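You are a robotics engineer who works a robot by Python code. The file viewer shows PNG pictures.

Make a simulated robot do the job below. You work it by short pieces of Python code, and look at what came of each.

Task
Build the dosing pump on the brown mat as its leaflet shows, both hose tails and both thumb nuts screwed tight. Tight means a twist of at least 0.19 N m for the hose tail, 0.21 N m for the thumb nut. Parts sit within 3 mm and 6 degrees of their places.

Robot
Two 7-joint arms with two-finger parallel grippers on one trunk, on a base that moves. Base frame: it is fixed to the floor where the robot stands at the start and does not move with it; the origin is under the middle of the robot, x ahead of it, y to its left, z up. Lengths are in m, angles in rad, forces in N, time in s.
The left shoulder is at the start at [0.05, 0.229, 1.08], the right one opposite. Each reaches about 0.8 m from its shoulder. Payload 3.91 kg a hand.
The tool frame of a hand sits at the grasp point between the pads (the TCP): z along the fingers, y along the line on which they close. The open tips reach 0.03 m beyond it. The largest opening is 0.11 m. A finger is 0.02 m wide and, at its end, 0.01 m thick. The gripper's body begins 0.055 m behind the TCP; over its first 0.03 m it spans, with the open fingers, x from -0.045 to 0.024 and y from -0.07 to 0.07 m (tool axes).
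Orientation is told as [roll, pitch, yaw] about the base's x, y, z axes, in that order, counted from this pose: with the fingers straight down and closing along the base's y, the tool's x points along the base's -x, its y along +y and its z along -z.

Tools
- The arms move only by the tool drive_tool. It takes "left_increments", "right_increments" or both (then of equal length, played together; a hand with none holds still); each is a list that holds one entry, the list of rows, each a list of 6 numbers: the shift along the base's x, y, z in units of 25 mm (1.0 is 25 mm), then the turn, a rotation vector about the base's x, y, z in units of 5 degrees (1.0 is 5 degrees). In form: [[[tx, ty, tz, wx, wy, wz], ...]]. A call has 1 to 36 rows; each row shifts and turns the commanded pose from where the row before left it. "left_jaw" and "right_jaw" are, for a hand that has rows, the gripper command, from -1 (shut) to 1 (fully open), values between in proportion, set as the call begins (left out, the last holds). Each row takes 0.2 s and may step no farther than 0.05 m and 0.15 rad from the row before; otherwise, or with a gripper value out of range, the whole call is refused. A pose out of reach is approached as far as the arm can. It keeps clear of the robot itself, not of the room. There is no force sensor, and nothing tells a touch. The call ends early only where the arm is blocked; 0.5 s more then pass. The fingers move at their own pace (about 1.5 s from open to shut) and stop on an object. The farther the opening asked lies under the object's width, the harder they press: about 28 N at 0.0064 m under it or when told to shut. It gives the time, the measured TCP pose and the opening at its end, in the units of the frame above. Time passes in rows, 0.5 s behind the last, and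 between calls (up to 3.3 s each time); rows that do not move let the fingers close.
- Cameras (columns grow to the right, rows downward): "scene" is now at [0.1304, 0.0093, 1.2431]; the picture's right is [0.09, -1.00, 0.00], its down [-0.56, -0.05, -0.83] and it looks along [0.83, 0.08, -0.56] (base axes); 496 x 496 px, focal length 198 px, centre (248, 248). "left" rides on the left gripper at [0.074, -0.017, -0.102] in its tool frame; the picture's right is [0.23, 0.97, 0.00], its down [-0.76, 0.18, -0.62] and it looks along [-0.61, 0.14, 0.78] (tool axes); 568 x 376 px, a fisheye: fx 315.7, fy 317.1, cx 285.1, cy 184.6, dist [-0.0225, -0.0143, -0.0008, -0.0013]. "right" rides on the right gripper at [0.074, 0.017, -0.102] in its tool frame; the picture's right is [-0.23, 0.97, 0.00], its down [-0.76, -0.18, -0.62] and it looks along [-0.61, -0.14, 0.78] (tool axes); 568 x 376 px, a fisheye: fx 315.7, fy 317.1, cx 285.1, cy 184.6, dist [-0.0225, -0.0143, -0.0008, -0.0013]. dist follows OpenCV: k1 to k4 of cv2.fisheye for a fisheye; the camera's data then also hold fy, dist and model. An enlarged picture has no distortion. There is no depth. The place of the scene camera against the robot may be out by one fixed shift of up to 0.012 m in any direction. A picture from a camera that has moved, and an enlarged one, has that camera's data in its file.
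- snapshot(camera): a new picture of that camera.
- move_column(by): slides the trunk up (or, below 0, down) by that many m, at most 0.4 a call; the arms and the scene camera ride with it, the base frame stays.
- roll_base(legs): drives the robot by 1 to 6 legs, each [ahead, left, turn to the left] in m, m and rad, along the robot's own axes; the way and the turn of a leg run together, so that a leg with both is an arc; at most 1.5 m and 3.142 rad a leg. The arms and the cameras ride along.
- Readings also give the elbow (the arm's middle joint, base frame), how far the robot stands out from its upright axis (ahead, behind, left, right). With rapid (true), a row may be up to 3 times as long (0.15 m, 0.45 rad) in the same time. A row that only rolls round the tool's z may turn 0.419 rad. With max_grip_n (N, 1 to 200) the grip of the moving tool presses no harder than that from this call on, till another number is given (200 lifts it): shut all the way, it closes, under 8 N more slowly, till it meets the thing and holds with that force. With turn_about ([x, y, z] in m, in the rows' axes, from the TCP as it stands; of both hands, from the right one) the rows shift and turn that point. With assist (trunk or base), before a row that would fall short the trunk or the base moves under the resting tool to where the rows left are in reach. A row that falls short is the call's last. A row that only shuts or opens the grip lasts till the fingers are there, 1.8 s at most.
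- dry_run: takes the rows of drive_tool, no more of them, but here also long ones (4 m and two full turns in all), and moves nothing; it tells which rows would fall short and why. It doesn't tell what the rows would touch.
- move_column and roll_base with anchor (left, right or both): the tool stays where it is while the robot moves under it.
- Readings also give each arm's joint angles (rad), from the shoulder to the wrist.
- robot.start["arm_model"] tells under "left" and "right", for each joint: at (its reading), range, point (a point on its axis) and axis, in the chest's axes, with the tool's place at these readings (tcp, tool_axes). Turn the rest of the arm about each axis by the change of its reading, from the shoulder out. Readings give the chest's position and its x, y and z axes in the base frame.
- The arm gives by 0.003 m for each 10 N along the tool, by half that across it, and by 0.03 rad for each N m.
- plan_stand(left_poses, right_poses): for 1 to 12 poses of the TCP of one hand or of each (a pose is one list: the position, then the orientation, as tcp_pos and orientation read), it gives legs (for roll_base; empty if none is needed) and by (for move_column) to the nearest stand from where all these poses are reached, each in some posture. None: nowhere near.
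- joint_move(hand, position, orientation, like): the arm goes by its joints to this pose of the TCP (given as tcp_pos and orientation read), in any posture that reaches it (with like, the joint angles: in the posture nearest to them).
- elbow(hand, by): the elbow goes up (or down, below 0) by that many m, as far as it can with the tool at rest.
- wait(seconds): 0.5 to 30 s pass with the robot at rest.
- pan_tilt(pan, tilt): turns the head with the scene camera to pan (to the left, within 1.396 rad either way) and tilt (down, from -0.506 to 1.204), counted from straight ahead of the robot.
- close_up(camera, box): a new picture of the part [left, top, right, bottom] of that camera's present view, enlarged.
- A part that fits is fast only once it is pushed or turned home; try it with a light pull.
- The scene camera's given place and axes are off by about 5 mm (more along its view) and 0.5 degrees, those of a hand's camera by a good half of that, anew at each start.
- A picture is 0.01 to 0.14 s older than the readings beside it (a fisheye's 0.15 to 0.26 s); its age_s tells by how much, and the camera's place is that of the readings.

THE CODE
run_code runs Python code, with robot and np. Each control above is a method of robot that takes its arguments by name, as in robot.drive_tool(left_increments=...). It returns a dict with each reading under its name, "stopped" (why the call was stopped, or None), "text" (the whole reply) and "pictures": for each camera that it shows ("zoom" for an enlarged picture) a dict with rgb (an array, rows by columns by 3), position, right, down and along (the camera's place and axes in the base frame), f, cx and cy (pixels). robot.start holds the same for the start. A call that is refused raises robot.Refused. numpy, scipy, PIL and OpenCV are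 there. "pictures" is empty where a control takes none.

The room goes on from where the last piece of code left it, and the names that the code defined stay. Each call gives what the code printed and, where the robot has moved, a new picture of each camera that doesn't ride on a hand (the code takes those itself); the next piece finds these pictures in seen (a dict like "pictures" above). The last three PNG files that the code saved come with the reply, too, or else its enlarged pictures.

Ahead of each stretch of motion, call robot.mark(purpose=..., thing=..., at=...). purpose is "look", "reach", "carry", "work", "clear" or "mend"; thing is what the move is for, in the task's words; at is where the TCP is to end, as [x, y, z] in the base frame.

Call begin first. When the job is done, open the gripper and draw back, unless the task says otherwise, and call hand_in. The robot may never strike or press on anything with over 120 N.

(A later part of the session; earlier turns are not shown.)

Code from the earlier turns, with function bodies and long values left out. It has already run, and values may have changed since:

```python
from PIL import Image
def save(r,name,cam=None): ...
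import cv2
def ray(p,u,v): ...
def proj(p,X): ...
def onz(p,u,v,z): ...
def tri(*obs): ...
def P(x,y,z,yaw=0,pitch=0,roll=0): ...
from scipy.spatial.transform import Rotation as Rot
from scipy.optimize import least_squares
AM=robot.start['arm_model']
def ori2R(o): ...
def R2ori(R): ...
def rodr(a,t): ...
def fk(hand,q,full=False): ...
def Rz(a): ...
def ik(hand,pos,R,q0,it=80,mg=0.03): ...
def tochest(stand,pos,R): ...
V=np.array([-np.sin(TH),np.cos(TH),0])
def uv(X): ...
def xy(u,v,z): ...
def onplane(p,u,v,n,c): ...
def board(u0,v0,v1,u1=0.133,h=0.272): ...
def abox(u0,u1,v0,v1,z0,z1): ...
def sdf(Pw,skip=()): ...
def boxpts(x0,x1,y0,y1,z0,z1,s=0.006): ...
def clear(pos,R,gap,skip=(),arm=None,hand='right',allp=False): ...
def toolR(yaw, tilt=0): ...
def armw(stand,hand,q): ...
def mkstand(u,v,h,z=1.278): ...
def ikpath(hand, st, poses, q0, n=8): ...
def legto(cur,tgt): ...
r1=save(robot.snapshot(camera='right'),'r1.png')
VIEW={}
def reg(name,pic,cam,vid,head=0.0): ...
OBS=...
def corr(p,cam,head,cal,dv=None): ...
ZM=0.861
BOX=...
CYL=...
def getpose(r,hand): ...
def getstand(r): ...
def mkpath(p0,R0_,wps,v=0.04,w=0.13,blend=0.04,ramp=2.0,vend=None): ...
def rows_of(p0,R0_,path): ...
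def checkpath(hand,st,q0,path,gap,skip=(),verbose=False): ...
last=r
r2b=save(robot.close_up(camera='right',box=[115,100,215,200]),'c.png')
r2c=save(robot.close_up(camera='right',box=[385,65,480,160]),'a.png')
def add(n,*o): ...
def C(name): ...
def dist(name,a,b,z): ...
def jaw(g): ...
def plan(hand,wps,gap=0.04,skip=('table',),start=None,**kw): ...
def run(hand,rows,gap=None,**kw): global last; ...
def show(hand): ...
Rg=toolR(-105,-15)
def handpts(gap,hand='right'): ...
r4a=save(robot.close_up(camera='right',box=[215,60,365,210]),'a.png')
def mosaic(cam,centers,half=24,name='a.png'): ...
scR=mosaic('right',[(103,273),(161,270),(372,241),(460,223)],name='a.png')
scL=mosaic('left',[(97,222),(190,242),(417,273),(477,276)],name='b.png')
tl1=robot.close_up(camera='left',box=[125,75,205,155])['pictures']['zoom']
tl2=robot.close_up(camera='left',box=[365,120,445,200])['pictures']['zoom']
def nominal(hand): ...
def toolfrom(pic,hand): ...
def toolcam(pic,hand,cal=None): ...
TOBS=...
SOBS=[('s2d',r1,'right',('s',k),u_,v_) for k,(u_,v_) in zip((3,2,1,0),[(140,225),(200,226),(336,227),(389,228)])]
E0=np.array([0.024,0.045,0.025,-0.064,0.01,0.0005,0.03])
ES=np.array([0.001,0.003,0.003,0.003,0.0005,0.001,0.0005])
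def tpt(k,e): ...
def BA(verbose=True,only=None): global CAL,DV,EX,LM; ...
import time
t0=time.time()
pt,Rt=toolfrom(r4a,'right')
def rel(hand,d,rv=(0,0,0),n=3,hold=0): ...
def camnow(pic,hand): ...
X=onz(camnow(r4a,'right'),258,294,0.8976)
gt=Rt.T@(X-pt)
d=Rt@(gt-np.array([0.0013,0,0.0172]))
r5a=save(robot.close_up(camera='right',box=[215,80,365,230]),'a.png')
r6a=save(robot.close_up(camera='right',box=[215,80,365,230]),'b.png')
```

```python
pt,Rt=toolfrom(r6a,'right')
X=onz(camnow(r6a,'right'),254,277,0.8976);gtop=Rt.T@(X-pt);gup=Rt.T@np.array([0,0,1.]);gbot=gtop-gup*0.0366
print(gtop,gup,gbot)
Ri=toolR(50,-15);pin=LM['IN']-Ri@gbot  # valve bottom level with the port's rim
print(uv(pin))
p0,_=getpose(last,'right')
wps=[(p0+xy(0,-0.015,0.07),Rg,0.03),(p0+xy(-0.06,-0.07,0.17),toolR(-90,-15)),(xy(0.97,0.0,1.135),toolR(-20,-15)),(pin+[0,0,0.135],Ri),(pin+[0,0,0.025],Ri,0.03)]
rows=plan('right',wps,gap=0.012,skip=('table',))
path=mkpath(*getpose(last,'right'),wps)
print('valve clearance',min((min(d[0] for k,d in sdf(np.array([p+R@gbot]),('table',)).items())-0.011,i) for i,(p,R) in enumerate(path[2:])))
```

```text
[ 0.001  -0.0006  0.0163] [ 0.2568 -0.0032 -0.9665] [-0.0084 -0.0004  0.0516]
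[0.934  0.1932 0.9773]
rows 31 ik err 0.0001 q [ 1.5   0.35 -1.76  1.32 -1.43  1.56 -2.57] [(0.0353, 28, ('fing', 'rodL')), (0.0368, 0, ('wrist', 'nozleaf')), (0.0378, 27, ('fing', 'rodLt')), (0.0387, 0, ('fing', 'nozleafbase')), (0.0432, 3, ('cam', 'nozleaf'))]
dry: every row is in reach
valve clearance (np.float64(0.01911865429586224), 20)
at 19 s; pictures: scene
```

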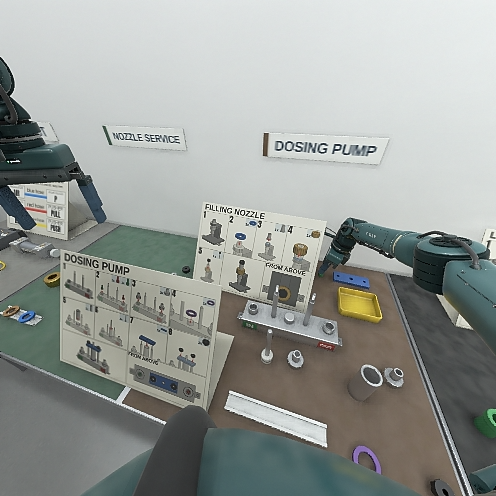

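```python
robot.mark(purpose='carry',thing='green valve to the IN port',at=[float(a) for a in pin-[0,0,0.018]])
wps[3]=(pin+[0,0,0.145],Ri)
rows=plan('right',wps,gap=0.012)
run('right',rows)
r7=save(robot.snapshot(camera='right'),'r1.png')
r7a=save(robot.close_up(camera='right',box=[225,70,345,190]),'a.png')
s7a=save(robot.close_up(camera='scene',box=[215,255,298,338]),'b.png')
```

```text
rows 31 ik err 0.0001 q [ 1.5   0.35 -1.76  1.32 -1.43  1.57 -2.57] [(0.0353, 28, ('fing', 'rodL')), (0.0368, 0, ('wrist', 'nozleaf')), (0.0378, 27, ('fing', 'rodLt')), (0.0388, 0, ('fing', 'nozleafbase')), (0.0429, 3, ('cam', 'nozleaf'))]
dry: every row is in reach
t 25.1 stopped None uvz [0.9348 0.1938 1.0035] rpy(table) [ 0.5 14.9 49.9] gap 0.0105 q [1.496, 0.351, -1.761, 1.309, -1.436, 1.559, -2.574] elbow [ 0.9143 -0.0572  1.2552] chestz 1.2807
at 25 s; pictures: scene, r1.png, a.png, b.png
```

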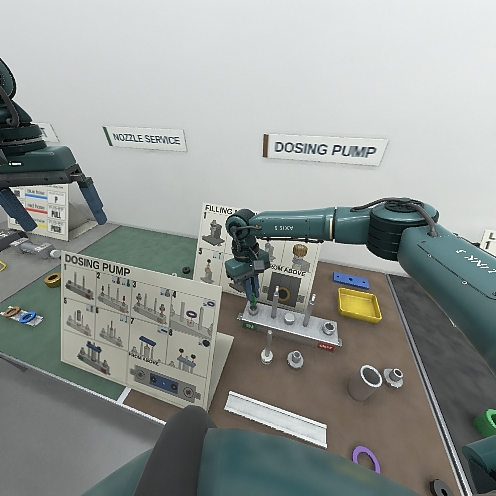

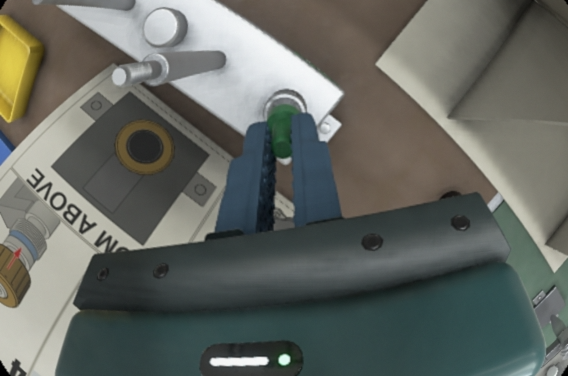

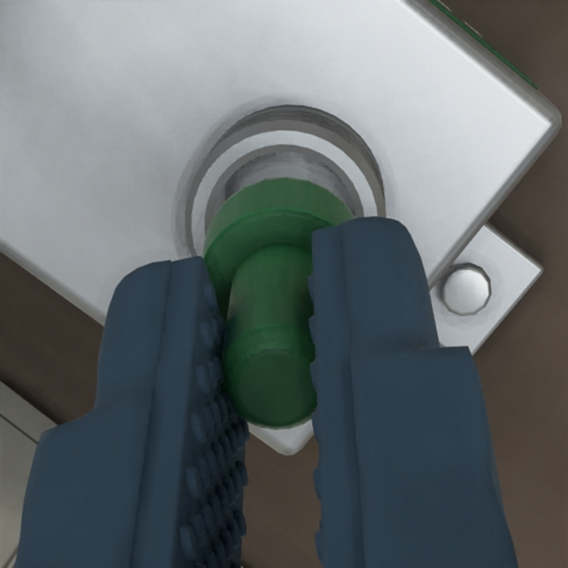

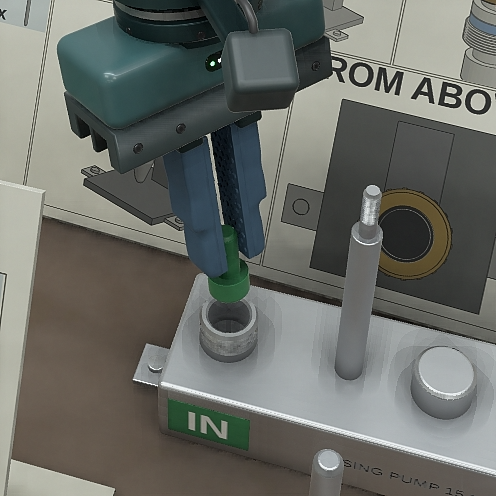

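```python
from scipy.ndimage import map_coordinates,gaussian_filter
def circ(c,r,n=np.array([0,0,1.]),N=72):
    n=n/np.linalg.norm(n);a=np.cross(n,[0.3,0.9,0.1]);a/=np.linalg.norm(a);b=np.cross(n,a);t=np.linspace(0,2*np.pi,N,endpoint=False)
    return np.array(c)+r*(np.outer(np.cos(t),a)+np.outer(np.sin(t),b))
def overlay(pc,circles,name,scale=2,crop=None,pts=()):
    im=cv2.resize(pc['rgb'],None,fx=scale,fy=scale,interpolation=cv2.INTER_CUBIC);cols=[(255,0,0),(255,255,0),(0,255,255),(255,0,255),(255,128,0),(0,0,255)]
    for i,c in enumerate(circles):
        for X in circ(*c,N=48) if len(c)<4 else circ(*c):
            a=(proj(pc,X)+0.5)*scale-0.5;cv2.circle(im,(int(round(a[0])),int(round(a[1]))),1,cols[i%6],-1)
    for X in pts:
        a=(proj(pc,X)+0.5)*scale-0.5;cv2.drawMarker(im,(int(round(a[0])),int(round(a[1]))),(255,0,0),cv2.MARKER_CROSS,10,1)
    if crop: im=im[crop[1]*scale:crop[3]*scale,crop[0]*scale:crop[2]*scale]
    Image.fromarray(im).save(name)
def fitc(pc,px,c0,n=np.array([0,0,1.]),r=None):
    n=n/np.linalg.norm(n);a=np.cross(n,[0.3,0.9,0.1]);a/=np.linalg.norm(a);b=np.cross(n,a)
    Q=np.array([onplane(pc,u_,v_,n,np.array(c0)@n) for u_,v_ in px]);q=np.c_[(Q-c0)@a,(Q-c0)@b]
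    f=lambda x:np.hypot(*(q-x[:2]).T)-(x[2] if r is None else r)
    s=least_squares(f,[0,0,r or 0.01]);return c0+a*s.x[0]+b*s.x[1],(r or s.x[2]),float(np.abs(s.fun).max())
pc=camnow(r7a,'right');pt,Rt=toolfrom(r7a,'right');print('tool',uv(pt))
c1=fitc(pc,[(192,225),(200,190),(225,152),(260,133),(290,130),(330,141),(360,168),(376,205)],LM['IN']);print(uv(c1[0]),c1[1:])
vb=pt+Rt@gbot;n=Rt@gup;print('valve bottom pred',uv(vb),n)
overlay(pc,[(c1[0],c1[1]),(vb,0.0102,n),(vb+n*0.0115,0.0102,n),(vb+n*0.0366,0.0045,n)],'a.png',crop=(140,70,440,450))
ps=corr(s7a,'scene',.637,CAL)
overlay(ps,[(c1[0],c1[1]),(vb,0.0102,n),(vb+n*0.0115,0.0102,n),(vb+n*0.0366,0.0045,n)],'b.png',scale=5,crop=(170,200,290,380))
```

```text
tool [0.9354 0.195  1.0035]
[0.9302 0.1869 0.9252] (np.float64(0.013152612880434768), 0.00017367362421751888)
valve bottom pred [0.9322 0.1911 0.9514] [ 0.0091 -0.0051  0.9999]
at 25 s; pictures: a.png, b.png
```

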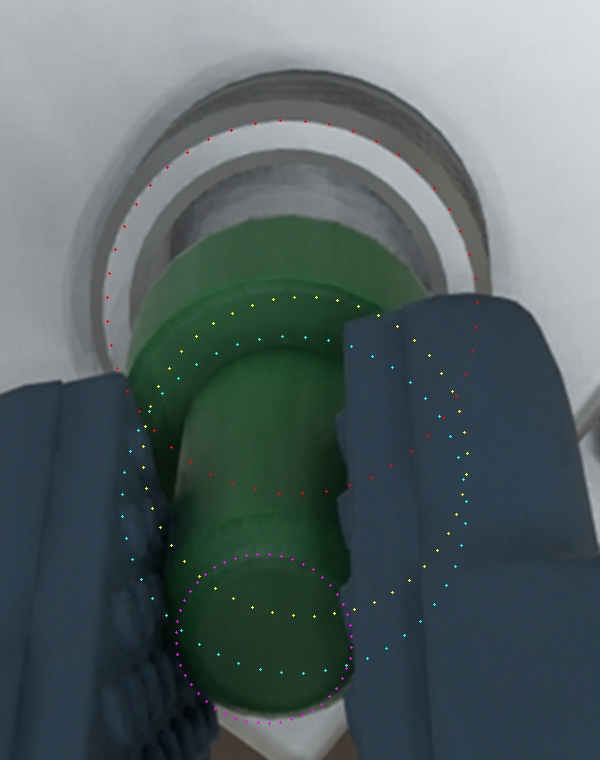

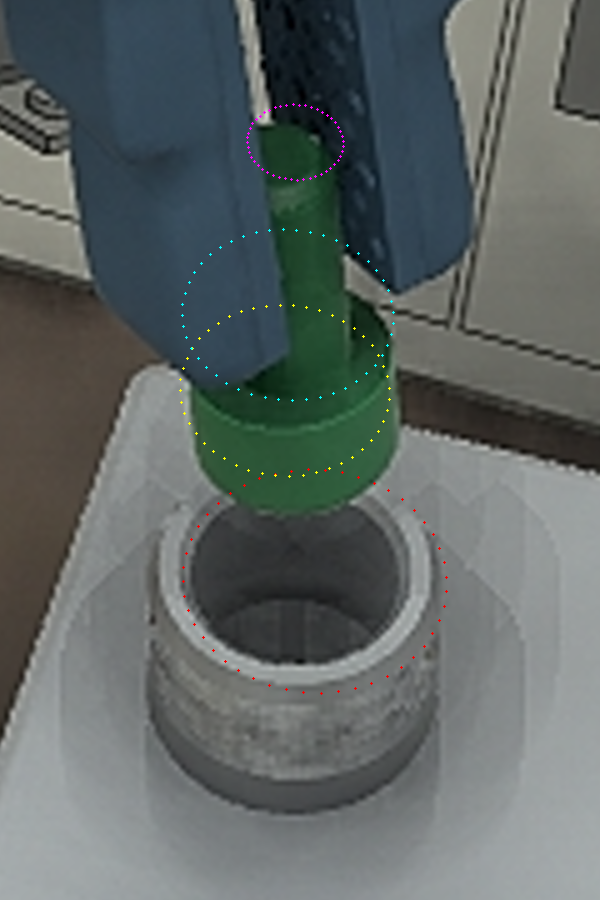

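```python
def circres(pc,px,c,n,r):
    Q=np.array([onplane(pc,u_,v_,n,c@n) for u_,v_ in px]);return np.linalg.norm(Q-c,axis=1)-r
# dims from the standing valve
p5=camnow(r5a,'right');top=onz(p5,261,272,0.8976);Z=np.array([0,0,1.])
bo=[(240,150),(255,141),(272,139),(300,144),(325,163)];he=[(222,175),(245,158),(272,153),(300,159),(325,178),(338,205),(207,212)]
f=lambda x:np.r_[circres(p5,bo,top-Z*x[0],Z,x[2]),circres(p5,he,top-Z*x[1],Z,x[2])]
s=least_squares(f,[0.036,0.025,0.01]);print(s.x,s.fun);VD=s.x
def fitvalve(pic,hand,bo,he,tp):
    tc=toolcam(pic,hand)
    def g(x):
        n=np.array([np.sin(x[3]),x[4],-np.cos(x[3])]);n/=np.linalg.norm(n);t=x[:3]
        return np.r_[circres(tc,bo,t-n*VD[0],n,VD[2])/1e-4,circres(tc,he,t-n*VD[1],n,VD[2])/1e-4,(proj(tc,t)-tp)/1.5,(t[1]+0.0005)/0.0005,x[4]/0.02,(t[2]-0.0163)/0.002]
    s=least_squares(g,[0,0,0.016,0.2,0]);x=s.x;n=np.array([np.sin(x[3]),x[4],-np.cos(x[3])]);n/=np.linalg.norm(n)
    print('top',x[:3],'tilt deg',np.degrees(x[3:]),'res',np.abs(s.fun).max());return x[:3],n
gtop,gup=fitvalve(r7a,'right',[(222.5,210),(247.5,187.5),(285,178),(320,187),(354,216)],[(205,260),(222.5,235),(255,214.5),(285,209.5),(310,213.5),(332.5,226)],(271.5,388.5))
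gbot=gtop-gup*VD[0];vb=pt+Rt@gbot;n=Rt@gup;print(uv(vb),n)
overlay(ps,[(c1[0],c1[1]),(vb,VD[2],n),(vb+n*(VD[0]-VD[1]),VD[2],n),(vb+n*VD[0],0.0045,n)],'b.png',scale=5,crop=(170,200,290,380))
```

```text
[0.0361 0.0259 0.0098] [-0.      0.0002 -0.     -0.0001 -0.0001  0.      0.     -0.0001 -0.
  0.      0.0001 -0.0001]
top [-0.0002 -0.0007  0.0181] tilt deg [ 5.2205 -1.208 ] res 1.3707451937361448
[0.9283 0.1873 0.9503] [0.1122 0.1284 0.9854]
at 25 s; pictures: b.png
```

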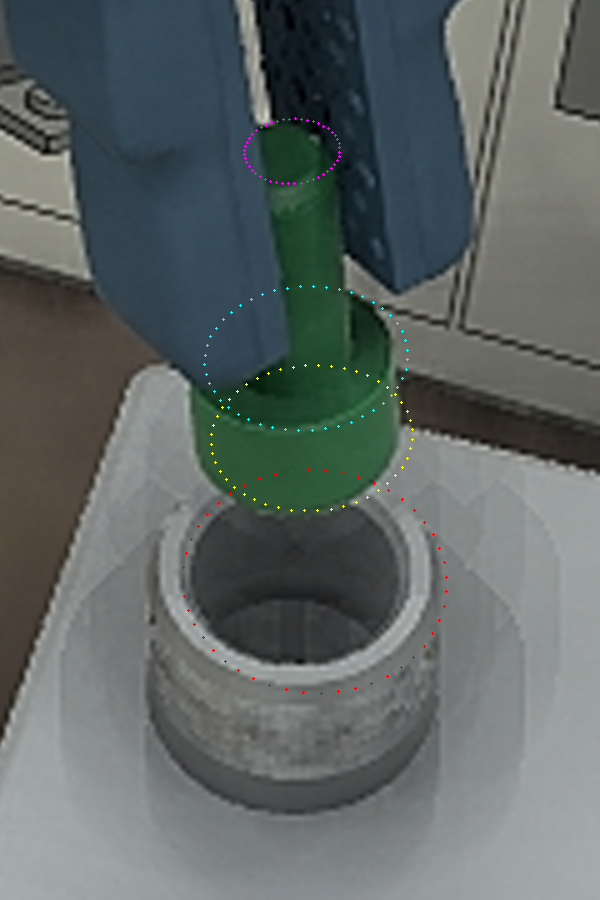

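```python
def align(n,target=np.array([0,0,1.])):
    a=np.cross(n,target);s=np.linalg.norm(a);return a/s*np.arctan2(s,n@target) if s>1e-9 else np.zeros(3)
def relto(hand,pt,Rt,p1,R1,n=3,hold=0): return rel(hand,p1-pt,Rot.from_matrix(R1@Rt.T).as_rotvec(),n,hold)
g2=np.array([gup[0],-0.008,gup[2]]);g2/=np.linalg.norm(g2)
R1=Rot.from_rotvec(align(Rt@g2)).as_matrix()@Rt;p1=c1[0]+[0,0,0.004]-R1@gbot
print(uv(p1-pt),clear(p1-[0,0,0.022],R1,0.025,('table','body')))
run('right',relto('right',pt,Rt,p1,R1,n=4))
r8a=save(robot.close_up(camera='right',box=[225,70,345,190]),'a.png')
s8a=save(robot.close_up(camera='scene',box=[215,255,298,338]),'b.png')
```

```text
[-0.0046 -0.0068 -0.02  ] [(0.0222, 'body', 'rodL'), (0.0229, 'body', 'rodLt'), (0.0297, 'fing', 'rodL')]
t 26.4 stopped None uvz [0.929  0.1873 0.9833] rpy(table) [-0.8  5.4 49.7] gap 0.0105 q [1.511, 0.44, -1.82, 1.508, -1.557, 1.377, -2.454] elbow [ 0.9201 -0.084   1.2533] chestz 1.2775
at 26 s; pictures: scene, a.png, b.png
```

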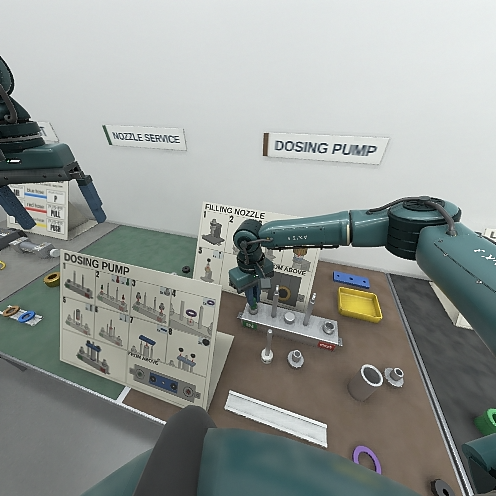

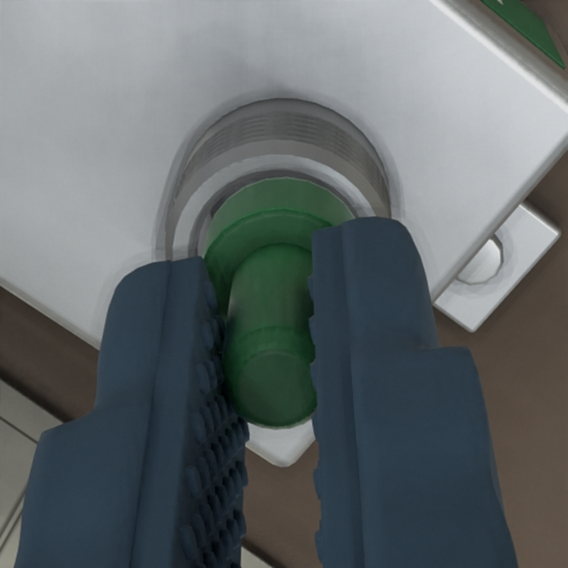

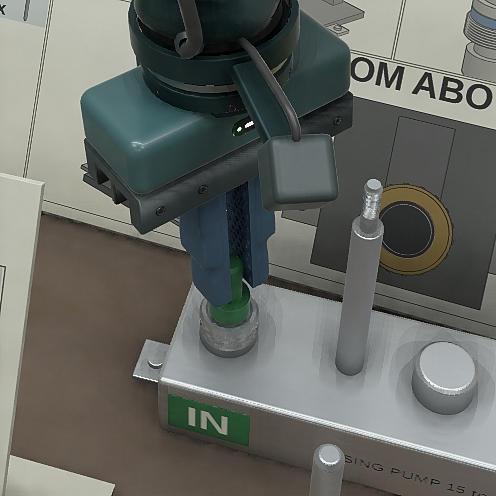

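```python
pc=camnow(r8a,'right');pt,Rt=toolfrom(r8a,'right');print('tool',uv(pt))
c2=fitc(pc,[(173,250),(180,215),(205,181),(240,160),(280,155),(320,163),(355,185),(378,215)],LM['IN']);print(uv(c2[0]),c2[1:])
vb=pt+Rt@gbot;n=Rt@gup;print('valve bottom',uv(vb),n)
overlay(pc,[(c2[0],c2[1]),(c2[0],0.0112),(vb,VD[2],n),(vb*[1,1,0]+[0,0,c2[0][2]],VD[2])],'a.png',scale=3,crop=(140,80,440,300))
ps=corr(s8a,'scene',.637,CAL)
overlay(ps,[(c2[0],c2[1]),(vb,VD[2],n)],'b.png',scale=6,crop=(170,240,290,370))
```

```text
tool [0.9295 0.1883 0.9841]
[0.9317 0.1872 0.9252] (np.float64(0.01383920324279299), 9.953760959163782e-05)
valve bottom [0.929  0.1866 0.9299] [0.0085 0.0002 1.    ]
at 26 s; pictures: a.png, b.png
```

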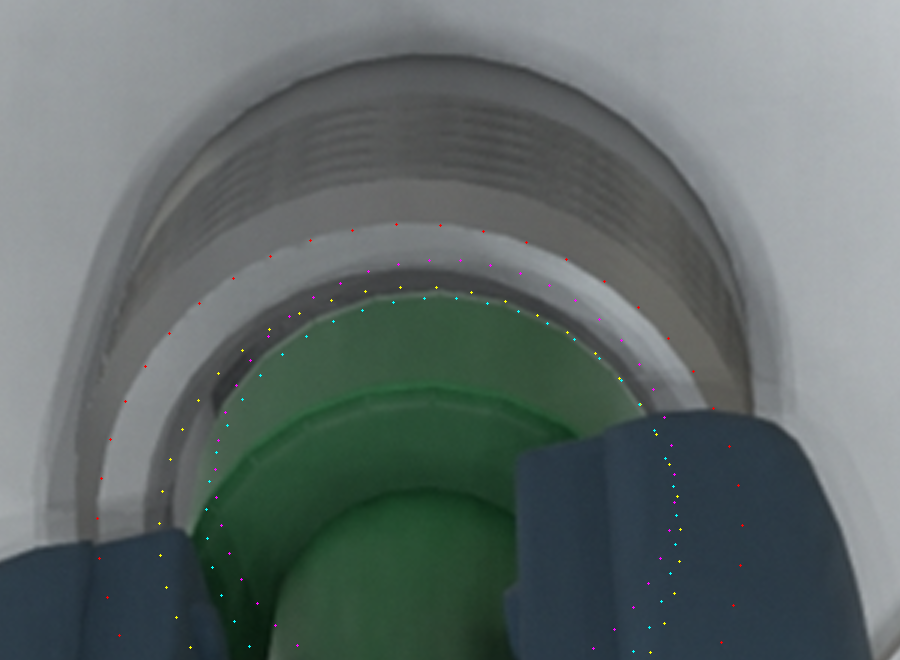

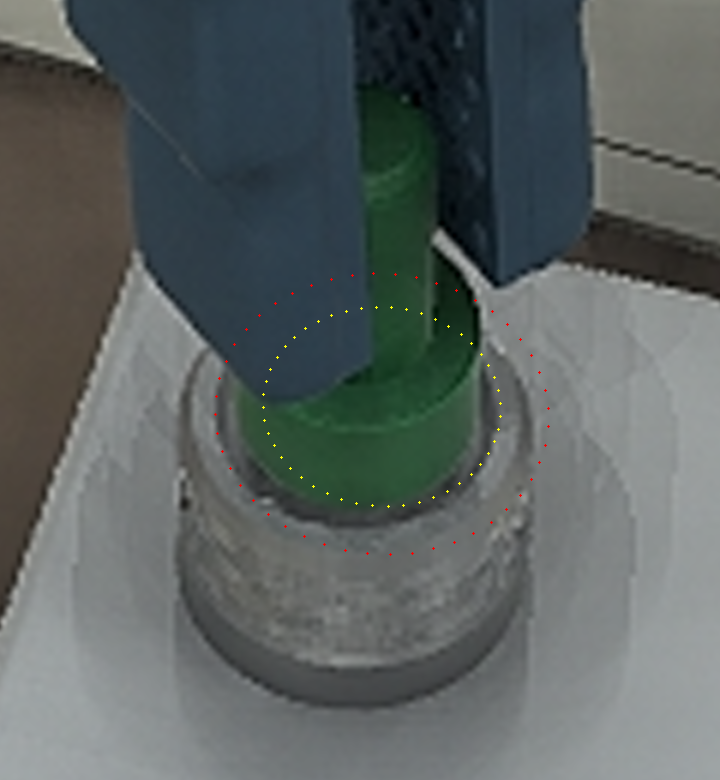

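```python
c2=fitc(pc,[(173,250),(180,215),(205,181),(240,160),(280,155),(320,163),(355,185),(378,215)],LM['IN'],r=0.0132);print(uv(c2[0]),c2[1:])
rows=rel('right',xy(0.002,0.0,-0.001),n=1)+rel('right',[0,0,-0.022],n=4)
run('right',rows)
r9a=save(robot.close_up(camera='right',box=[225,70,345,190]),'a.png')
s9a=save(robot.close_up(camera='scene',box=[215,255,298,338]),'b.png')
print(uv(toolfrom(r9a,'right')[0]))
```

```text
[0.9312 0.1866 0.9252] (0.0132, 0.0005295109412956495)
t 27.7 stopped None uvz [0.9316 0.1883 0.9612] rpy(table) [-0.6  5.3 49.8] gap 0.0105 q [1.471, 0.429, -1.833, 1.471, -1.581, 1.34, -2.471] elbow [ 0.9171 -0.0817  1.2429] chestz 1.2776
[0.9313 0.1871 0.9603]
at 28 s; pictures: scene, a.png, b.png
```

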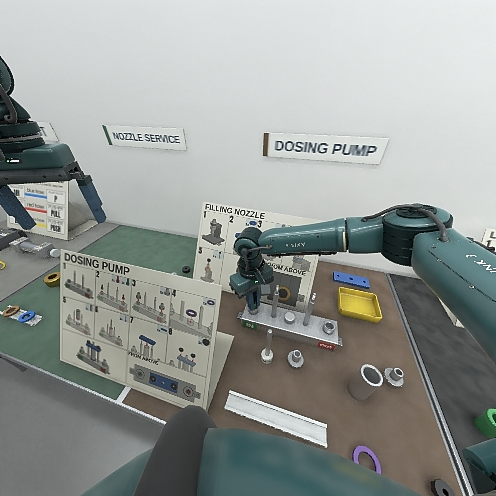

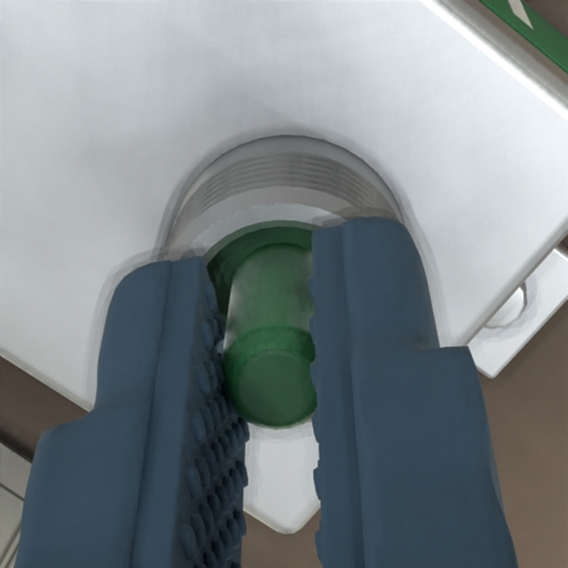

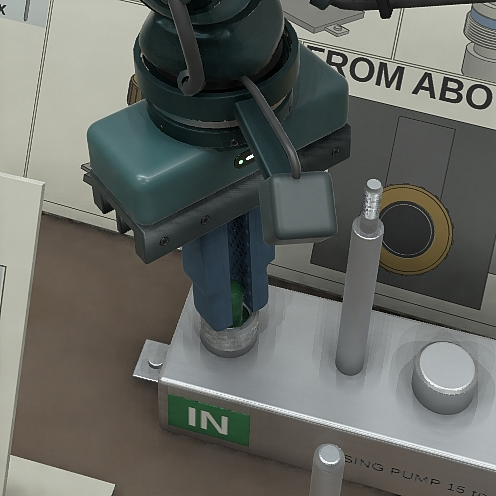

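```python
robot.mark(purpose='clear',thing='green valve',at=[0.893,0.323,1.1])
run('right',[[0]*6],gap=0.03)
r10a=save(robot.close_up(camera='right',box=[225,70,345,190]),'a.png')
s10a=save(robot.close_up(camera='scene',box=[215,255,298,338]),'b.png')
```

```text
t 28.5 stopped None uvz [0.9317 0.1869 0.9596] rpy(table) [-0.6  5.3 49.8] gap 0.0304 q [1.47, 0.431, -1.834, 1.473, -1.583, 1.339, -2.471] elbow [ 0.9171 -0.0817  1.2429] chestz 1.2775
at 29 s; pictures: scene, a.png, b.png
```

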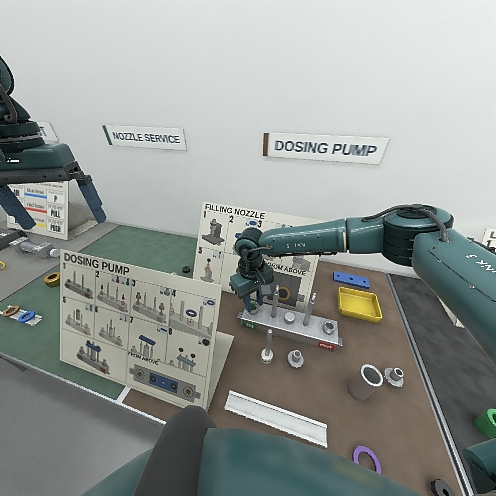

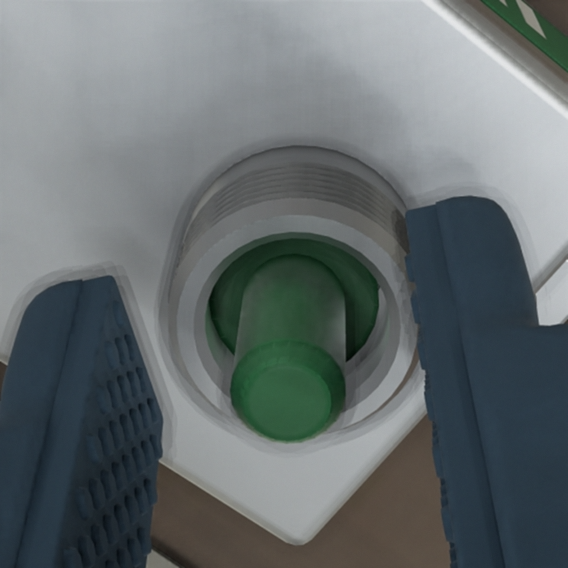

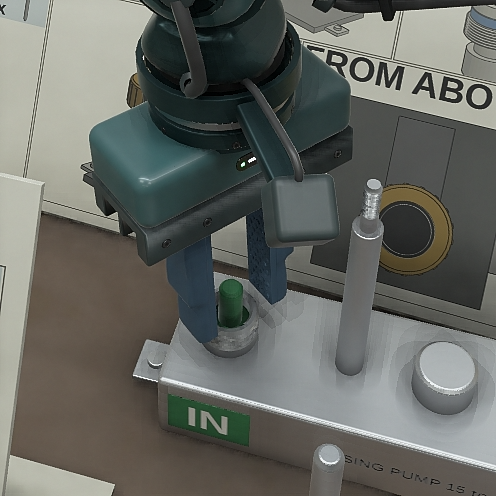

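```python
pc=camnow(r10a,'right');pt,Rt=toolfrom(r10a,'right');print('tool',uv(pt))
c3=fitc(pc,[(177,320),(185,280),(210,243),(250,220),(290,214),(335,223),(375,252),(398,295),(401,335),(385,380),(185,360),(205,395)],LM['IN']);print(uv(c3[0]),c3[1:])
print('valve top ray', [uv(onz(pc,287,402,z)) for z in (0.938,0.941,0.944)])
print('port in tool',Rt.T@(c3[0]-pt),'valve axis in tool at the rim',gtop-gup*0.016)
for nm,pic in (('r7a',r7a),('r8a',r8a),('r9a',r9a),('r10a',r10a)):
    pc=camnow(pic,'right');print(nm,uv(toolfrom(pic,'right')[0]),proj(pc,c3[0]+[0,0,-0.017]))
for nm,pic,px in (('r7a',r7a,(562,121)),('r8a',r8a,(286,467)),('r7a',r7a,(288,456)),('r9a',r9a,(288,533)),('r10a',r10a,(299,546))):
    print(nm,uv(onz(camnow(pic,'right'),*px,0.907)))
```

```text
tool [0.9308 0.1871 0.9598]
[0.9301 0.1865 0.9252] (np.float64(0.01296129982250866), 0.00039640372734250223)
valve top ray [array([0.9325, 0.1885, 0.938 ]), array([0.9311, 0.1876, 0.941 ]), array([0.9298, 0.1868, 0.944 ])]
port in tool [-0.0023  0.0006  0.0345] valve axis in tool at the rim [-0.0017 -0.0004  0.034 ]
r7a [0.9354 0.195  1.0035] [289.5419 200.9323]
r8a [0.9295 0.1883 0.9841] [287.0702 201.3397]
r9a [0.9313 0.1871 0.9603] [296.088  263.1319]
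r10a [0.9308 0.1871 0.9598] [292.8582 267.1059]
r7a [0.8962 0.2116 0.907 ]
r8a [0.9648 0.2122 0.907 ]
r7a [0.9637 0.2116 0.907 ]
r9a [0.9633 0.21   0.907 ]
r10a [0.9633 0.2125 0.907 ]
at 29 s; pictures: none, as the robot has not moved
```

```python
def armparts(st,hand,q):
    p,Rt_,pts,ax=fk(hand,q,True);Q=Rz(st[2]);o=np.array([st[0],st[1],st[3]])
    sh,el,wr=[Q@pts[i]+o for i in (1,3,5)];a6=Q@ax[5];a4=Q@ax[3]
    t=np.linspace(0,1,14)[:,None];s=np.linspace(-1,1,5)[:,None]
    return {'fore':(el+(wr-el)*t[:-2],0.052),'upper':(sh+(el-sh)*t,0.06),'wristj':(wr+a6*s*0.035,0.04),'elbowj':(el+a4*s*0.04,0.06)}
def clear(pos,R,gap,skip=(),arm=None,hand='right',allp=False):
    parts={k:(pos+P_@R.T,r) for k,(P_,r) in handpts(gap,hand).items()}
    if arm is not None: parts.pop('wrist');parts.update(arm)
    res=[]
    for k,(Pw,r) in parts.items():
        for o,d in sdf(Pw,skip).items(): res.append((round(float(d.min()-r),4),k,o))
    res.sort();return res if allp else res[:3]
armw=armparts
def swivels(hand,st,pos,R,q0,steps=(-12,12)):
    pc_,Rc=tochest(st,pos,R);o=ikpath(hand,st,[(pos,R)],q0,n=10);q,e=o[-1]
    q,e=ik(hand,pc_,Rc,q)
    if e>1e-3:return []
    out=[(0,q)];lim=np.array(AM[hand]['range'])
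    for sg in(-1,1):
        qq=q.copy();prev=None
        for i in range(1,25):
            p_,Rt_,pts,ax=fk(hand,qq,True);J=np.r_[np.cross(ax,p_-pts).T,ax.T];nv=np.linalg.svd(J)[2][-1]
            if prev is None:
                dz=(fk(hand,qq+1e-3*nv,True)[2][3]-pts[3])[2];nv=nv*np.sign(dz)*sg
            elif nv@prev<0:nv=-nv
            prev=nv;qq,e=ik(hand,pc_,Rc,qq+0.15*nv)
            if e>1e-3 or (qq<lim[:,0]+.05).any() or (qq>lim[:,1]-.05).any():break
            out.append((sg*i,qq.copy()))
    return sorted(out,key=lambda a:a[0])
qL=last['left_joint angles']
CYL['green']=(0.931,0.188,0.9,0.944,0.007)
for (u_,v_,h) in ((0.465,0.10,0),(0.465,0.10,-12),(0.465,0.10,-25),(0.465,0.18,-12)):
  st=mkstand(u_,v_,h)
  for yaw in (90,):
    R=toolR(yaw,0);pos=LM['red']+[0,0,0.017]
    print(u_,v_,h,yaw)
    for i,q in swivels('left',st,pos,R,qL)[::3]:
        ap=armparts(st,'left',q)
        if i>=-2:print('   ',i,q.round(2),'elbow',uv(ap['elbowj'][0][2]).round(3),clear(pos,R,0.03,('table',),ap,'left')[:3])
```

```text
0.465 0.1 0 90
    0 [ 1.32  1.08 -1.8   1.64 -1.73  1.14 -0.95] elbow [0.673 0.593 1.233] [(-0.0288, 'fore', 'pumpleaf'), (0.0221, 'wristj', 'pumpleaf'), (0.0223, 'fing', 'pumpleafbase')]
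    3 [ 1.56  1.03 -2.13  1.64 -1.62  1.   -0.94] elbow [0.69  0.586 1.266] [(-0.0175, 'fore', 'pumpleaf'), (0.0216, 'wristj', 'pumpleaf'), (0.0223, 'fing', 'pumpleafbase')]
    6 [ 1.77  0.93 -2.45  1.64 -1.48  0.84 -0.94] elbow [0.711 0.569 1.301] [(-0.0074, 'fore', 'pumpleaf'), (0.0217, 'wristj', 'pumpleaf'), (0.0223, 'fing', 'pumpleafbase')]
0.465 0.1 -12 90
    -2 [ 1.13  1.41 -1.65  1.8  -1.78  1.09 -0.92] elbow [0.684 0.597 1.247] [(-0.0233, 'fore', 'pumpleaf'), (0.021, 'wristj', 'pumpleaf'), (0.0223, 'fing', 'pumpleafbase')]
    1 [ 1.42  1.4  -1.98  1.8  -1.74  1.04 -0.91] elbow [0.691 0.595 1.26 ] [(-0.0189, 'fore', 'pumpleaf'), (0.0208, 'wristj', 'pumpleaf'), (0.0223, 'fing', 'pumpleafbase')]
    4 [ 1.71  1.37 -2.32  1.8  -1.7   0.97 -0.89] elbow [0.701 0.591 1.275] [(-0.0133, 'fore', 'pumpleaf'), (0.0205, 'wristj', 'pumpleaf'), (0.0223, 'fing', 'pumpleafbase')]
0.465 0.1 -25 90
    0 [ 1.38  1.77 -2.02  1.92 -1.78  0.97 -0.93] elbow [0.698 0.584 1.277] [(-0.0132, 'fore', 'pumpleaf'), (0.0213, 'wristj', 'pumpleaf'), (0.0223, 'fing', 'pumpleafbase')]
    3 [ 1.04  1.75 -1.73  1.92 -1.74  0.9  -0.91] elbow [0.709 0.58  1.293] [(-0.009, 'fore', 'pumpleaf'), (0.0209, 'wristj', 'pumpleaf'), (0.0223, 'fing', 'pumpleafbase')]
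    6 [ 0.71  1.75 -1.44  1.92 -1.71  0.84 -0.9 ] elbow [0.719 0.575 1.306] [(-0.0053, 'fore', 'pumpleaf'), (0.0206, 'wristj', 'pumpleaf'), (0.0223, 'fing', 'pumpleafbase')]
    9 [ 0.37  1.76 -1.16  1.92 -1.67  0.78 -0.89] elbow [0.731 0.568 1.319] [(-0.0013, 'fore', 'pumpleaf'), (0.0203, 'wristj', 'pumpleaf'), (0.0223, 'fing', 'pumpleafbase')]
    12 [ 0.03  1.81 -0.89  1.92 -1.62  0.69 -0.88] elbow [0.746 0.558 1.336] [(0.0039, 'fore', 'pumpleaf'), (0.0201, 'wristj', 'pumpleaf'), (0.0223, 'fing', 'pumpleafbase')]
    15 [-0.31  1.91 -0.66  1.92 -1.53  0.55 -0.88] elbow [0.771 0.538 1.359] [(0.0108, 'fore', 'pumpleaf'), (0.0201, 'wristj', 'pumpleaf'), (0.0223, 'fing', 'pumpleafbase')]
    18 [-0.58  2.06 -0.55  1.92 -1.34  0.35 -0.94] elbow [0.806 0.5   1.384] [(0.0172, 'fore', 'pumpleaf'), (0.0217, 'wristj', 'pumpleaf'), (0.0223, 'fing', 'pumpleafbase')]
    21 [-0.73  2.19 -0.54  1.92 -1.03  0.21 -1.15] elbow [0.832 0.466 1.395] [(0.0215, 'fore', 'pumpleaf'), (0.0223, 'fing', 'pumpleafbase'), (0.023, 'cam', 'needle')]
    24 [-0.79  2.26 -0.54  1.92 -0.7   0.15 -1.43] elbow [0.844 0.448 1.398] [(0.0223, 'fing', 'pumpleafbase'), (0.023, 'cam', 'needle'), (0.0234, 'fore', 'pumpleaf')]
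0.465 0.18 -12 90
    -2 [ 1.13  1.26 -1.63  1.89 -1.87  1.16 -0.67] elbow [0.721 0.655 1.228] [(-0.0214, 'fore', 'pumpleaf'), (0.0151, 'wristj', 'pumpleaf'), (0.0223, 'fing', 'pumpleafbase')]
    1 [ 1.41  1.24 -1.96  1.89 -1.82  1.07 -0.64] elbow [0.734 0.651 1.251] [(-0.0134, 'fore', 'pumpleaf'), (0.0146, 'wristj', 'pumpleaf'), (0.0223, 'fing', 'pumpleafbase')]
    4 [ 1.67  1.18 -2.3   1.89 -1.75  0.96 -0.61] elbow [0.749 0.641 1.278] [(-0.0041, 'fore', 'pumpleaf'), (0.014, 'wristj', 'pumpleaf'), (0.0223, 'fing', 'pumpleafbase')]
at 29 s; pictures: none, as the robot has not moved
```

```python
BOX['gusset1']=abox(0.70,0.866,0.43,0.45,ZM,0.90);BOX['gusset2']=abox(0.72,0.85,0.43,0.45,0.9,0.97);BOX['gusset3']=abox(0.76,0.83,0.43,0.45,0.97,1.06)
qR=last['right_joint angles']
def ev(st,name,pos,R,gap=0.03,skip=('table',),q0=None):
    o=ikpath('right',st,[(pos+[0,0,0.15],R),(pos,R)],qR if q0 is None else q0,n=10);q,e=o[-1];ap=armparts(st,'right',q)
    print('  ',name,'err %.3f'%max(o[0][1],e),q.round(2),'el',uv(ap['elbowj'][0][2]).round(2),clear(pos,R,gap,skip,ap)[:2]);return q
for (u_,v_,h) in ((0.46,0.14,40),(0.46,0.16,38),(0.46,0.19,28)):
    st=mkstand(u_,v_,h);print(u_,v_,h)
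    for yaw in (90,60,45,0,-45,-90): ev(st,'red %d'%yaw,LM['red']+[0,0,0.017],toolR(yaw))
    for yaw in (90,50,-90): ev(st,'OUT %d'%yaw,LM['OUT']+[0,0,0.035],toolR(yaw),skip=('table','body'))
    for yaw in (0,-90): ev(st,'ring %d'%yaw,LM['ring']+[0,0,0.024],toolR(yaw),0.07)
    ev(st,'plate',LM['plM']+[0,0,0.022],toolR(-90),0.06)
    ev(st,'tailL',LM['tailL']+[0,0,-0.005],toolR(-90),0.06)
```

```text
0.46 0.14 40
   red 90 err 0.039 [ 1.51  0.17 -2.08  1.12 -1.49  1.06 -2.92] el [0.9  0.17 1.25] [(-0.001, 'body', 'gusset2'), (0.0133, 'wristj', 'pumpleaf')]
   red 60 err 0.000 [ 1.36  0.15 -1.82  1.01 -1.61  1.22 -2.59] el [0.89 0.17 1.21] [(0.006, 'body', 'gusset2'), (0.0082, 'wristj', 'pumpleaf')]
   red 45 err 0.000 [ 1.36  0.15 -1.82  1.01 -1.61  1.22 -2.33] el [0.89 0.17 1.21] [(0.0027, 'cam', 'gusset3'), (0.0082, 'wristj', 'pumpleaf')]
   red 0 err 0.000 [ 1.36  0.15 -1.83  1.01 -1.6   1.21 -1.54] el [0.89 0.17 1.21] [(0.0004, 'cam', 'gusset3'), (0.0077, 'body', 'needle')]
   red -45 err 0.000 [ 1.37  0.14 -1.85  1.01 -1.59  1.21 -0.76] el [0.89 0.17 1.21] [(0.0002, 'body', 'gusset2'), (0.0081, 'wristj', 'pumpleaf')]
   red -90 err 0.000 [ 1.38  0.14 -1.86  1.01 -1.57  1.2   0.03] el [0.89 0.17 1.21] [(-0.001, 'body', 'gusset2'), (0.0081, 'wristj', 'pumpleaf')]
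   OUT 90 err 0.082 [-0.67  2.43 -0.53  2.22 -1.96  0.12 -2.9 ] el [ 0.9  -0.06  1.45] [(0.0121, 'body2', 'rodRt'), (0.0132, 'body2', 'rodR')]
   OUT 50 err 0.000 [ 1.68  1.81 -2.14  2.19 -1.88  1.21 -2.87] el [ 0.8  -0.27  1.26] [(0.0129, 'body2', 'rodRt'), (0.0138, 'body2', 'rodR')]
   OUT -90 err 0.000 [ 1.64  1.81 -2.11  2.19 -1.87  1.21 -0.42] el [ 0.8  -0.27  1.26] [(0.0245, 'cam', 'rodRt'), (0.0311, 'body', 'rodR')]
   ring 0 err 0.129 [ 1.43  2.54 -2.52  2.48 -2.29  0.9  -2.34] el [ 0.58 -0.31  1.3 ] [(0.0581, 'body2', 'cyl'), (0.0759, 'collar', 'cyl')]
   ring -90 err 0.129 [ 0.77  1.79 -2.42  2.33 -0.16 -0.49 -2.47] el [ 0.81 -0.27  1.31] [(0.0471, 'body', 'cyl'), (0.0501, 'fing', 'cyl')]
   plate err 0.000 [ 1.17  1.12 -1.85  0.56 -1.1   1.1  -1.52] el [ 0.93 -0.12  1.21] [(0.0214, 'fing', 'tray'), (0.0466, 'body', 'wall')]
   tailL err 0.030 [ 0.58  1.45 -1.37  2.33 -2.25  1.12  0.16] el [ 0.87 -0.21  1.23] [(0.0097, 'fing', 'tailL'), (0.0106, 'cam', 'piston')]
0.46 0.16 38
   red 90 err 0.039 [ 1.52  0.18 -2.08  1.18 -1.51  1.06 -2.92] el [0.91 0.17 1.25] [(-0.001, 'body', 'gusset2'), (0.0112, 'wristj', 'pumpleaf')]
   red 60 err 0.000 [ 1.36  0.16 -1.83  1.08 -1.62  1.22 -2.57] el [0.9  0.17 1.21] [(0.006, 'body', 'gusset2'), (0.0082, 'wristj', 'pumpleaf')]
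   red 45 err 0.000 [ 1.36  0.16 -1.83  1.08 -1.62  1.22 -2.31] el [0.9  0.17 1.21] [(0.0027, 'cam', 'gusset3'), (0.0082, 'wristj', 'pumpleaf')]
   red 0 err 0.000 [ 1.37  0.16 -1.84  1.08 -1.61  1.21 -1.53] el [0.9  0.17 1.21] [(0.0004, 'cam', 'gusset3'), (0.0077, 'body', 'needle')]
   red -45 err 0.000 [ 1.37  0.16 -1.85  1.08 -1.6   1.2  -0.74] el [0.9  0.17 1.21] [(0.0002, 'body', 'gusset2'), (0.0081, 'wristj', 'pumpleaf')]
   red -90 err 0.000 [ 1.38  0.16 -1.87  1.08 -1.59  1.2   0.04] el [0.9  0.17 1.21] [(-0.001, 'body', 'gusset2'), (0.0081, 'wristj', 'pumpleaf')]
   OUT 90 err 0.083 [-0.65  2.39 -0.53  2.21 -1.99  0.16 -2.94] el [ 0.89 -0.07  1.44] [(0.0121, 'body2', 'rodRt'), (0.0132, 'body2', 'rodR')]
   OUT 50 err 0.001 [ 1.4   1.78 -1.9   2.17 -1.84  1.15 -2.91] el [ 0.79 -0.26  1.28] [(0.0129, 'body2', 'rodRt'), (0.0138, 'body2', 'rodR')]
   OUT -90 err 0.000 [ 1.64  1.81 -2.1   2.17 -1.86  1.2  -0.48] el [ 0.79 -0.26  1.26] [(0.0245, 'cam', 'rodRt'), (0.0311, 'body', 'rodR')]
   ring 0 err 0.120 [ 1.41  2.54 -2.49  2.48 -2.3   0.9  -2.36] el [ 0.56 -0.29  1.3 ] [(0.0581, 'body2', 'cyl'), (0.0759, 'collar', 'cyl')]
   ring -90 err 0.120 [ 0.58  1.8  -2.23  2.34 -0.16 -0.47 -2.48] el [ 0.8  -0.26  1.32] [(0.0471, 'body', 'cyl'), (0.0501, 'fing', 'cyl')]
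   plate err 0.000 [ 1.15  1.04 -1.8   0.43 -1.09  1.14 -1.6 ] el [ 0.92 -0.1   1.2 ] [(0.0214, 'fing', 'tray'), (0.0466, 'body', 'wall')]
   tailL err 0.029 [ 0.63  1.47 -1.43  2.33 -2.24  1.09  0.11] el [ 0.85 -0.21  1.24] [(0.0097, 'fing', 'tailL'), (0.0106, 'cam', 'piston')]
0.46 0.19 28
   red 90 err 0.065 [ 1.36  0.1  -1.82  1.18 -1.82  1.21 -2.91] el [0.88 0.14 1.21] [(-0.0031, 'wristj', 'pumpleaf'), (-0.001, 'body', 'gusset2')]
   red 60 err 0.000 [ 1.35 -0.01 -1.83  0.97 -1.62  1.23 -2.68] el [0.87 0.17 1.2 ] [(0.006, 'body', 'gusset2'), (0.0082, 'wristj', 'pumpleaf')]
   red 45 err 0.000 [ 1.35 -0.01 -1.83  0.97 -1.62  1.23 -2.42] el [0.87 0.17 1.2 ] [(0.0027, 'cam', 'gusset3'), (0.0082, 'wristj', 'pumpleaf')]
   red 0 err 0.000 [ 1.35 -0.01 -1.84  0.98 -1.61  1.23 -1.63] el [0.87 0.17 1.21] [(0.0004, 'cam', 'gusset3'), (0.0077, 'body', 'needle')]
   red -45 err 0.000 [ 1.36 -0.01 -1.85  0.97 -1.6   1.22 -0.85] el [0.87 0.17 1.21] [(0.0002, 'body', 'gusset2'), (0.0081, 'wristj', 'pumpleaf')]
   red -90 err 0.000 [ 1.36 -0.01 -1.86  0.97 -1.58  1.21 -0.06] el [0.87 0.17 1.21] [(-0.001, 'body', 'gusset2'), (0.0082, 'wristj', 'pumpleaf')]
   OUT 90 err 0.112 [ 1.66  1.39 -2.29  2.26 -2.26  1.22 -2.9 ] el [ 0.82 -0.22  1.27] [(0.0121, 'body2', 'rodRt'), (0.0132, 'body2', 'rodR')]
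   OUT 50 err 0.016 [-0.55  1.85 -0.08  2.07 -1.66  0.89 -2.93] el [ 0.81 -0.22  1.34] [(0.0129, 'body2', 'rodRt'), (0.0138, 'body2', 'rodR')]
   OUT -90 err 0.000 [ 1.58  1.57 -2.03  2.07 -1.8   1.18 -0.54] el [ 0.77 -0.25  1.27] [(0.0245, 'cam', 'rodRt'), (0.0311, 'body', 'rodR')]
   ring 0 err 0.080 [-1.11  2.27 -0.74  2.41 -0.85 -0.56 -2.93] el [ 0.88 -0.12  1.35] [(0.0581, 'body2', 'cyl'), (0.0759, 'collar', 'cyl')]
   ring -90 err 0.081 [-0.75  1.9  -0.86  2.47 -0.1  -0.66 -2.36] el [ 0.81 -0.22  1.33] [(0.0471, 'body', 'cyl'), (0.0501, 'fing', 'cyl')]
   plate err 0.015 [ 1.18  0.76 -1.7   0.18 -1.22  1.17 -1.7 ] el [ 0.9  -0.06  1.18] [(0.0214, 'fing', 'tray'), (0.0466, 'body', 'wall')]
   tailL err 0.000 [ 1.33  1.32 -2.08  2.25 -2.15  1.06  0.02] el [ 0.83 -0.21  1.25] [(0.0097, 'fing', 'tailL'), (0.0106, 'cam', 'piston')]
at 29 s; pictures: none, as the robot has not moved
```

```python
pc=C('r3b')
print('gusset foot',uv(onz(pc,410,240,ZM+.003)),uv(onz(pc,568,143,ZM+.003)))
vv=uv(onz(pc,410,240,ZM+.003))[1]
for px in((290,5),(400,40),(568,97)): print(uv(onplane(pc,*px,V,vv)))
pc=camnow(r7,'right');print('pump gusset',uv(onz(pc,453,118,ZM+.003)),uv(onz(pc,547,137,ZM+.003)),[uv(onplane(pc,*px,V,0.44)) for px in ((547,137),(560,105),(540,40))])
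for h in (34,):
  st=mkstand(0.46,0.17,h)
  for yaw,t in ((-135,8),(-135,10),(-125,10),(-150,8)):
    R=toolR(yaw,t);q=ev(st,'red %d %d'%(yaw,t),LM['red']+[0,0,-0.005]-R[:,2]*0.021,R,q0=[1.36,0.1,-1.85,1,-1.6,1.2,0])
  for yaw in(-90,-125,-230):
    R=toolR(yaw,5);ev(st,'OUT %d'%yaw,LM['OUT']+[0,0,0.035],R,skip=('table','body'),q0=q)
```

```text
gusset foot [1.0085 0.1108 0.864 ] [1.1477 0.1033 0.864 ]
[1.1259 0.1108 1.0376]
[1.1364 0.1108 1.0026]
[1.1663 0.1108 0.8953]
pump gusset [0.8462 0.3098 0.864 ] [0.7706 0.42   0.864 ] [array([0.7607, 0.44  , 0.843 ]), array([0.7091, 0.44  , 0.8301]), array([0.589 , 0.44  , 0.7003])]
   red -135 8 err 0.000 [ 1.34 -0.02 -1.83  0.78 -1.48  1.34  0.61] el [0.86 0.2  1.2 ] [(0.0092, 'elbowj', 'pumpleaf'), (0.0165, 'body2', 'gusset2')]
   red -135 10 err 0.000 [ 1.33 -0.05 -1.82  0.7  -1.45  1.38  0.57] el [0.86 0.2  1.2 ] [(-0.0007, 'elbowj', 'pumpleaf'), (0.0177, 'fing', 'gusset1')]
   red -125 10 err 0.000 [ 1.33 -0.07 -1.83  0.69 -1.47  1.39  0.4 ] el [0.85 0.21 1.2 ] [(-0.0036, 'elbowj', 'pumpleaf'), (0.0138, 'fing', 'gusset1')]
   red -150 8 err 0.000 [ 1.34  0.01 -1.82  0.81 -1.46  1.32  0.87] el [0.87 0.19 1.2 ] [(0.0134, 'body', 'needle'), (0.015, 'elbowj', 'pumpleaf')]
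   OUT -90 err 0.000 [ 1.69  1.65 -2.15  2.14 -1.88  1.27 -0.42] el [ 0.8  -0.25  1.27] [(0.0237, 'cam', 'rodRt'), (0.0261, 'body', 'rodR')]
   OUT -125 err 0.000 [ 1.68  1.64 -2.13  2.1  -1.81  1.27  0.14] el [ 0.8  -0.25  1.27] [(0.0153, 'body', 'rodRt'), (0.0155, 'body', 'rodR')]
   OUT -230 err 0.000 [ 1.68  1.72 -2.12  2.09 -1.73  1.17  1.85] el [ 0.78 -0.26  1.26] [(0.0145, 'body2', 'rodRt'), (0.0175, 'body2', 'rodR')]
at 29 s; pictures: none, as the robot has not moved
```

```python
for k in('gusset1','gusset2','gusset3'):BOX.pop(k)
for i,v_ in enumerate((0.31,0.57)):
    BOX['g%da'%i]=abox(0.70,0.845,v_-.005,v_+.005,ZM,0.95);BOX['g%db'%i]=abox(0.75,0.815,v_-.005,v_+.005,0.95,1.06)
for i,v_ in enumerate((0.11,0.37)):
    BOX['n%da'%i]=abox(1.05,1.18,v_-.005,v_+.005,ZM,0.95)
for (u_,v_,h) in ((0.46,0.19,40),(0.46,0.21,40),(0.455,0.22,44)):
  st=mkstand(u_,v_,h);print(u_,v_,h)
  for yaw,t in ((-135,7),(-125,8)):
    R=toolR(yaw,t);q=ev(st,'red %d %d'%(yaw,t),LM['red']+[0,0,-0.005]-R[:,2]*0.021,R,q0=[1.36,0.1,-1.85,1,-1.6,1.2,0])
    print(clear(LM['red']+[0,0,-0.005]-R[:,2]*0.021,R,0.03,('table',),armparts(st,'right',q),allp=True)[:6])
  for yaw in(-90,):
    R=toolR(yaw,5);ev(st,'OUT %d'%yaw,LM['OUT']+[0,0,0.035],R,skip=('table','body'),q0=q)
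```

```text
0.46 0.19 40
   red -135 7 err 0.000 [ 1.37  0.26 -1.85  1.13 -1.51  1.28  0.79] el [0.91 0.19 1.21] [(0.0223, 'fing', 'pumpleafbase'), (0.0251, 'fing', 'needlebase')]
[(0.0223, 'fing', 'pumpleafbase'), (0.0251, 'fing', 'needlebase'), (0.0254, 'body2', 'needle'), (0.0254, 'wristj', 'pumpleaf'), (0.0261, 'body', 'needle'), (0.0366, 'fing', 'needle')]
   red -125 8 err 0.000 [ 1.37  0.24 -1.86  1.1  -1.51  1.3   0.61] el [0.91 0.2  1.21] [(0.0216, 'fing', 'pumpleafbase'), (0.0235, 'body2', 'needle')]
[(0.0216, 'fing', 'pumpleafbase'), (0.0235, 'body2', 'needle'), (0.0243, 'wristj', 'pumpleaf'), (0.0279, 'fing', 'needlebase'), (0.0357, 'body', 'needle'), (0.0409, 'fing', 'needle')]
   OUT -90 err 0.000 [ 1.8   1.95 -2.21  2.18 -1.94  1.35 -0.56] el [ 0.76 -0.24  1.24] [(0.0237, 'cam', 'rodRt'), (0.0261, 'body', 'rodR')]
0.46 0.21 40
   red -135 7 err 0.000 [ 1.38  0.33 -1.87  1.23 -1.53  1.26  0.82] el [0.92 0.19 1.22] [(0.0223, 'fing', 'pumpleafbase'), (0.0251, 'fing', 'needlebase')]
[(0.0223, 'fing', 'pumpleafbase'), (0.0251, 'fing', 'needlebase'), (0.0254, 'body2', 'needle'), (0.0254, 'wristj', 'pumpleaf'), (0.0261, 'body', 'needle'), (0.0366, 'fing', 'needle')]
   red -125 8 err 0.000 [ 1.38  0.31 -1.87  1.21 -1.53  1.29  0.64] el [0.92 0.2  1.22] [(0.0216, 'fing', 'pumpleafbase'), (0.0235, 'body2', 'needle')]
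[(0.0216, 'fing', 'pumpleafbase'), (0.0235, 'body2', 'needle'), (0.0242, 'wristj', 'pumpleaf'), (0.0279, 'fing', 'needlebase'), (0.0357, 'body', 'needle'), (0.0409, 'fing', 'needle')]
   OUT -90 err 0.000 [ 1.83  2.03 -2.21  2.16 -1.95  1.37 -0.65] el [ 0.74 -0.23  1.24] [(0.0237, 'cam', 'rodRt'), (0.0261, 'body', 'rodR')]
0.455 0.22 44
   red -135 7 err 0.000 [ 1.4   0.47 -1.88  1.35 -1.55  1.24  0.87] el [0.94 0.2  1.22] [(0.0223, 'fing', 'pumpleafbase'), (0.0251, 'fing', 'needlebase')]
[(0.0223, 'fing', 'pumpleafbase'), (0.0251, 'fing', 'needlebase'), (0.0254, 'body2', 'needle'), (0.0254, 'wristj', 'pumpleaf'), (0.0261, 'body', 'needle'), (0.0366, 'fing', 'needle')]
   red -125 8 err 0.000 [ 1.4   0.45 -1.88  1.33 -1.54  1.26  0.69] el [0.93 0.2  1.22] [(0.0216, 'fing', 'pumpleafbase'), (0.0235, 'body2', 'needle')]
[(0.0216, 'fing', 'pumpleafbase'), (0.0235, 'body2', 'needle'), (0.0243, 'wristj', 'pumpleaf'), (0.0279, 'fing', 'needlebase'), (0.0357, 'body', 'needle'), (0.0409, 'fing', 'needle')]
   OUT -90 err 0.000 [ 1.84  2.19 -2.17  2.15 -1.98  1.41 -0.75] el [ 0.72 -0.21  1.22] [(0.0237, 'cam', 'rodRt'), (0.0261, 'body', 'rodR')]
at 29 s; pictures: none, as the robot has not moved
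```

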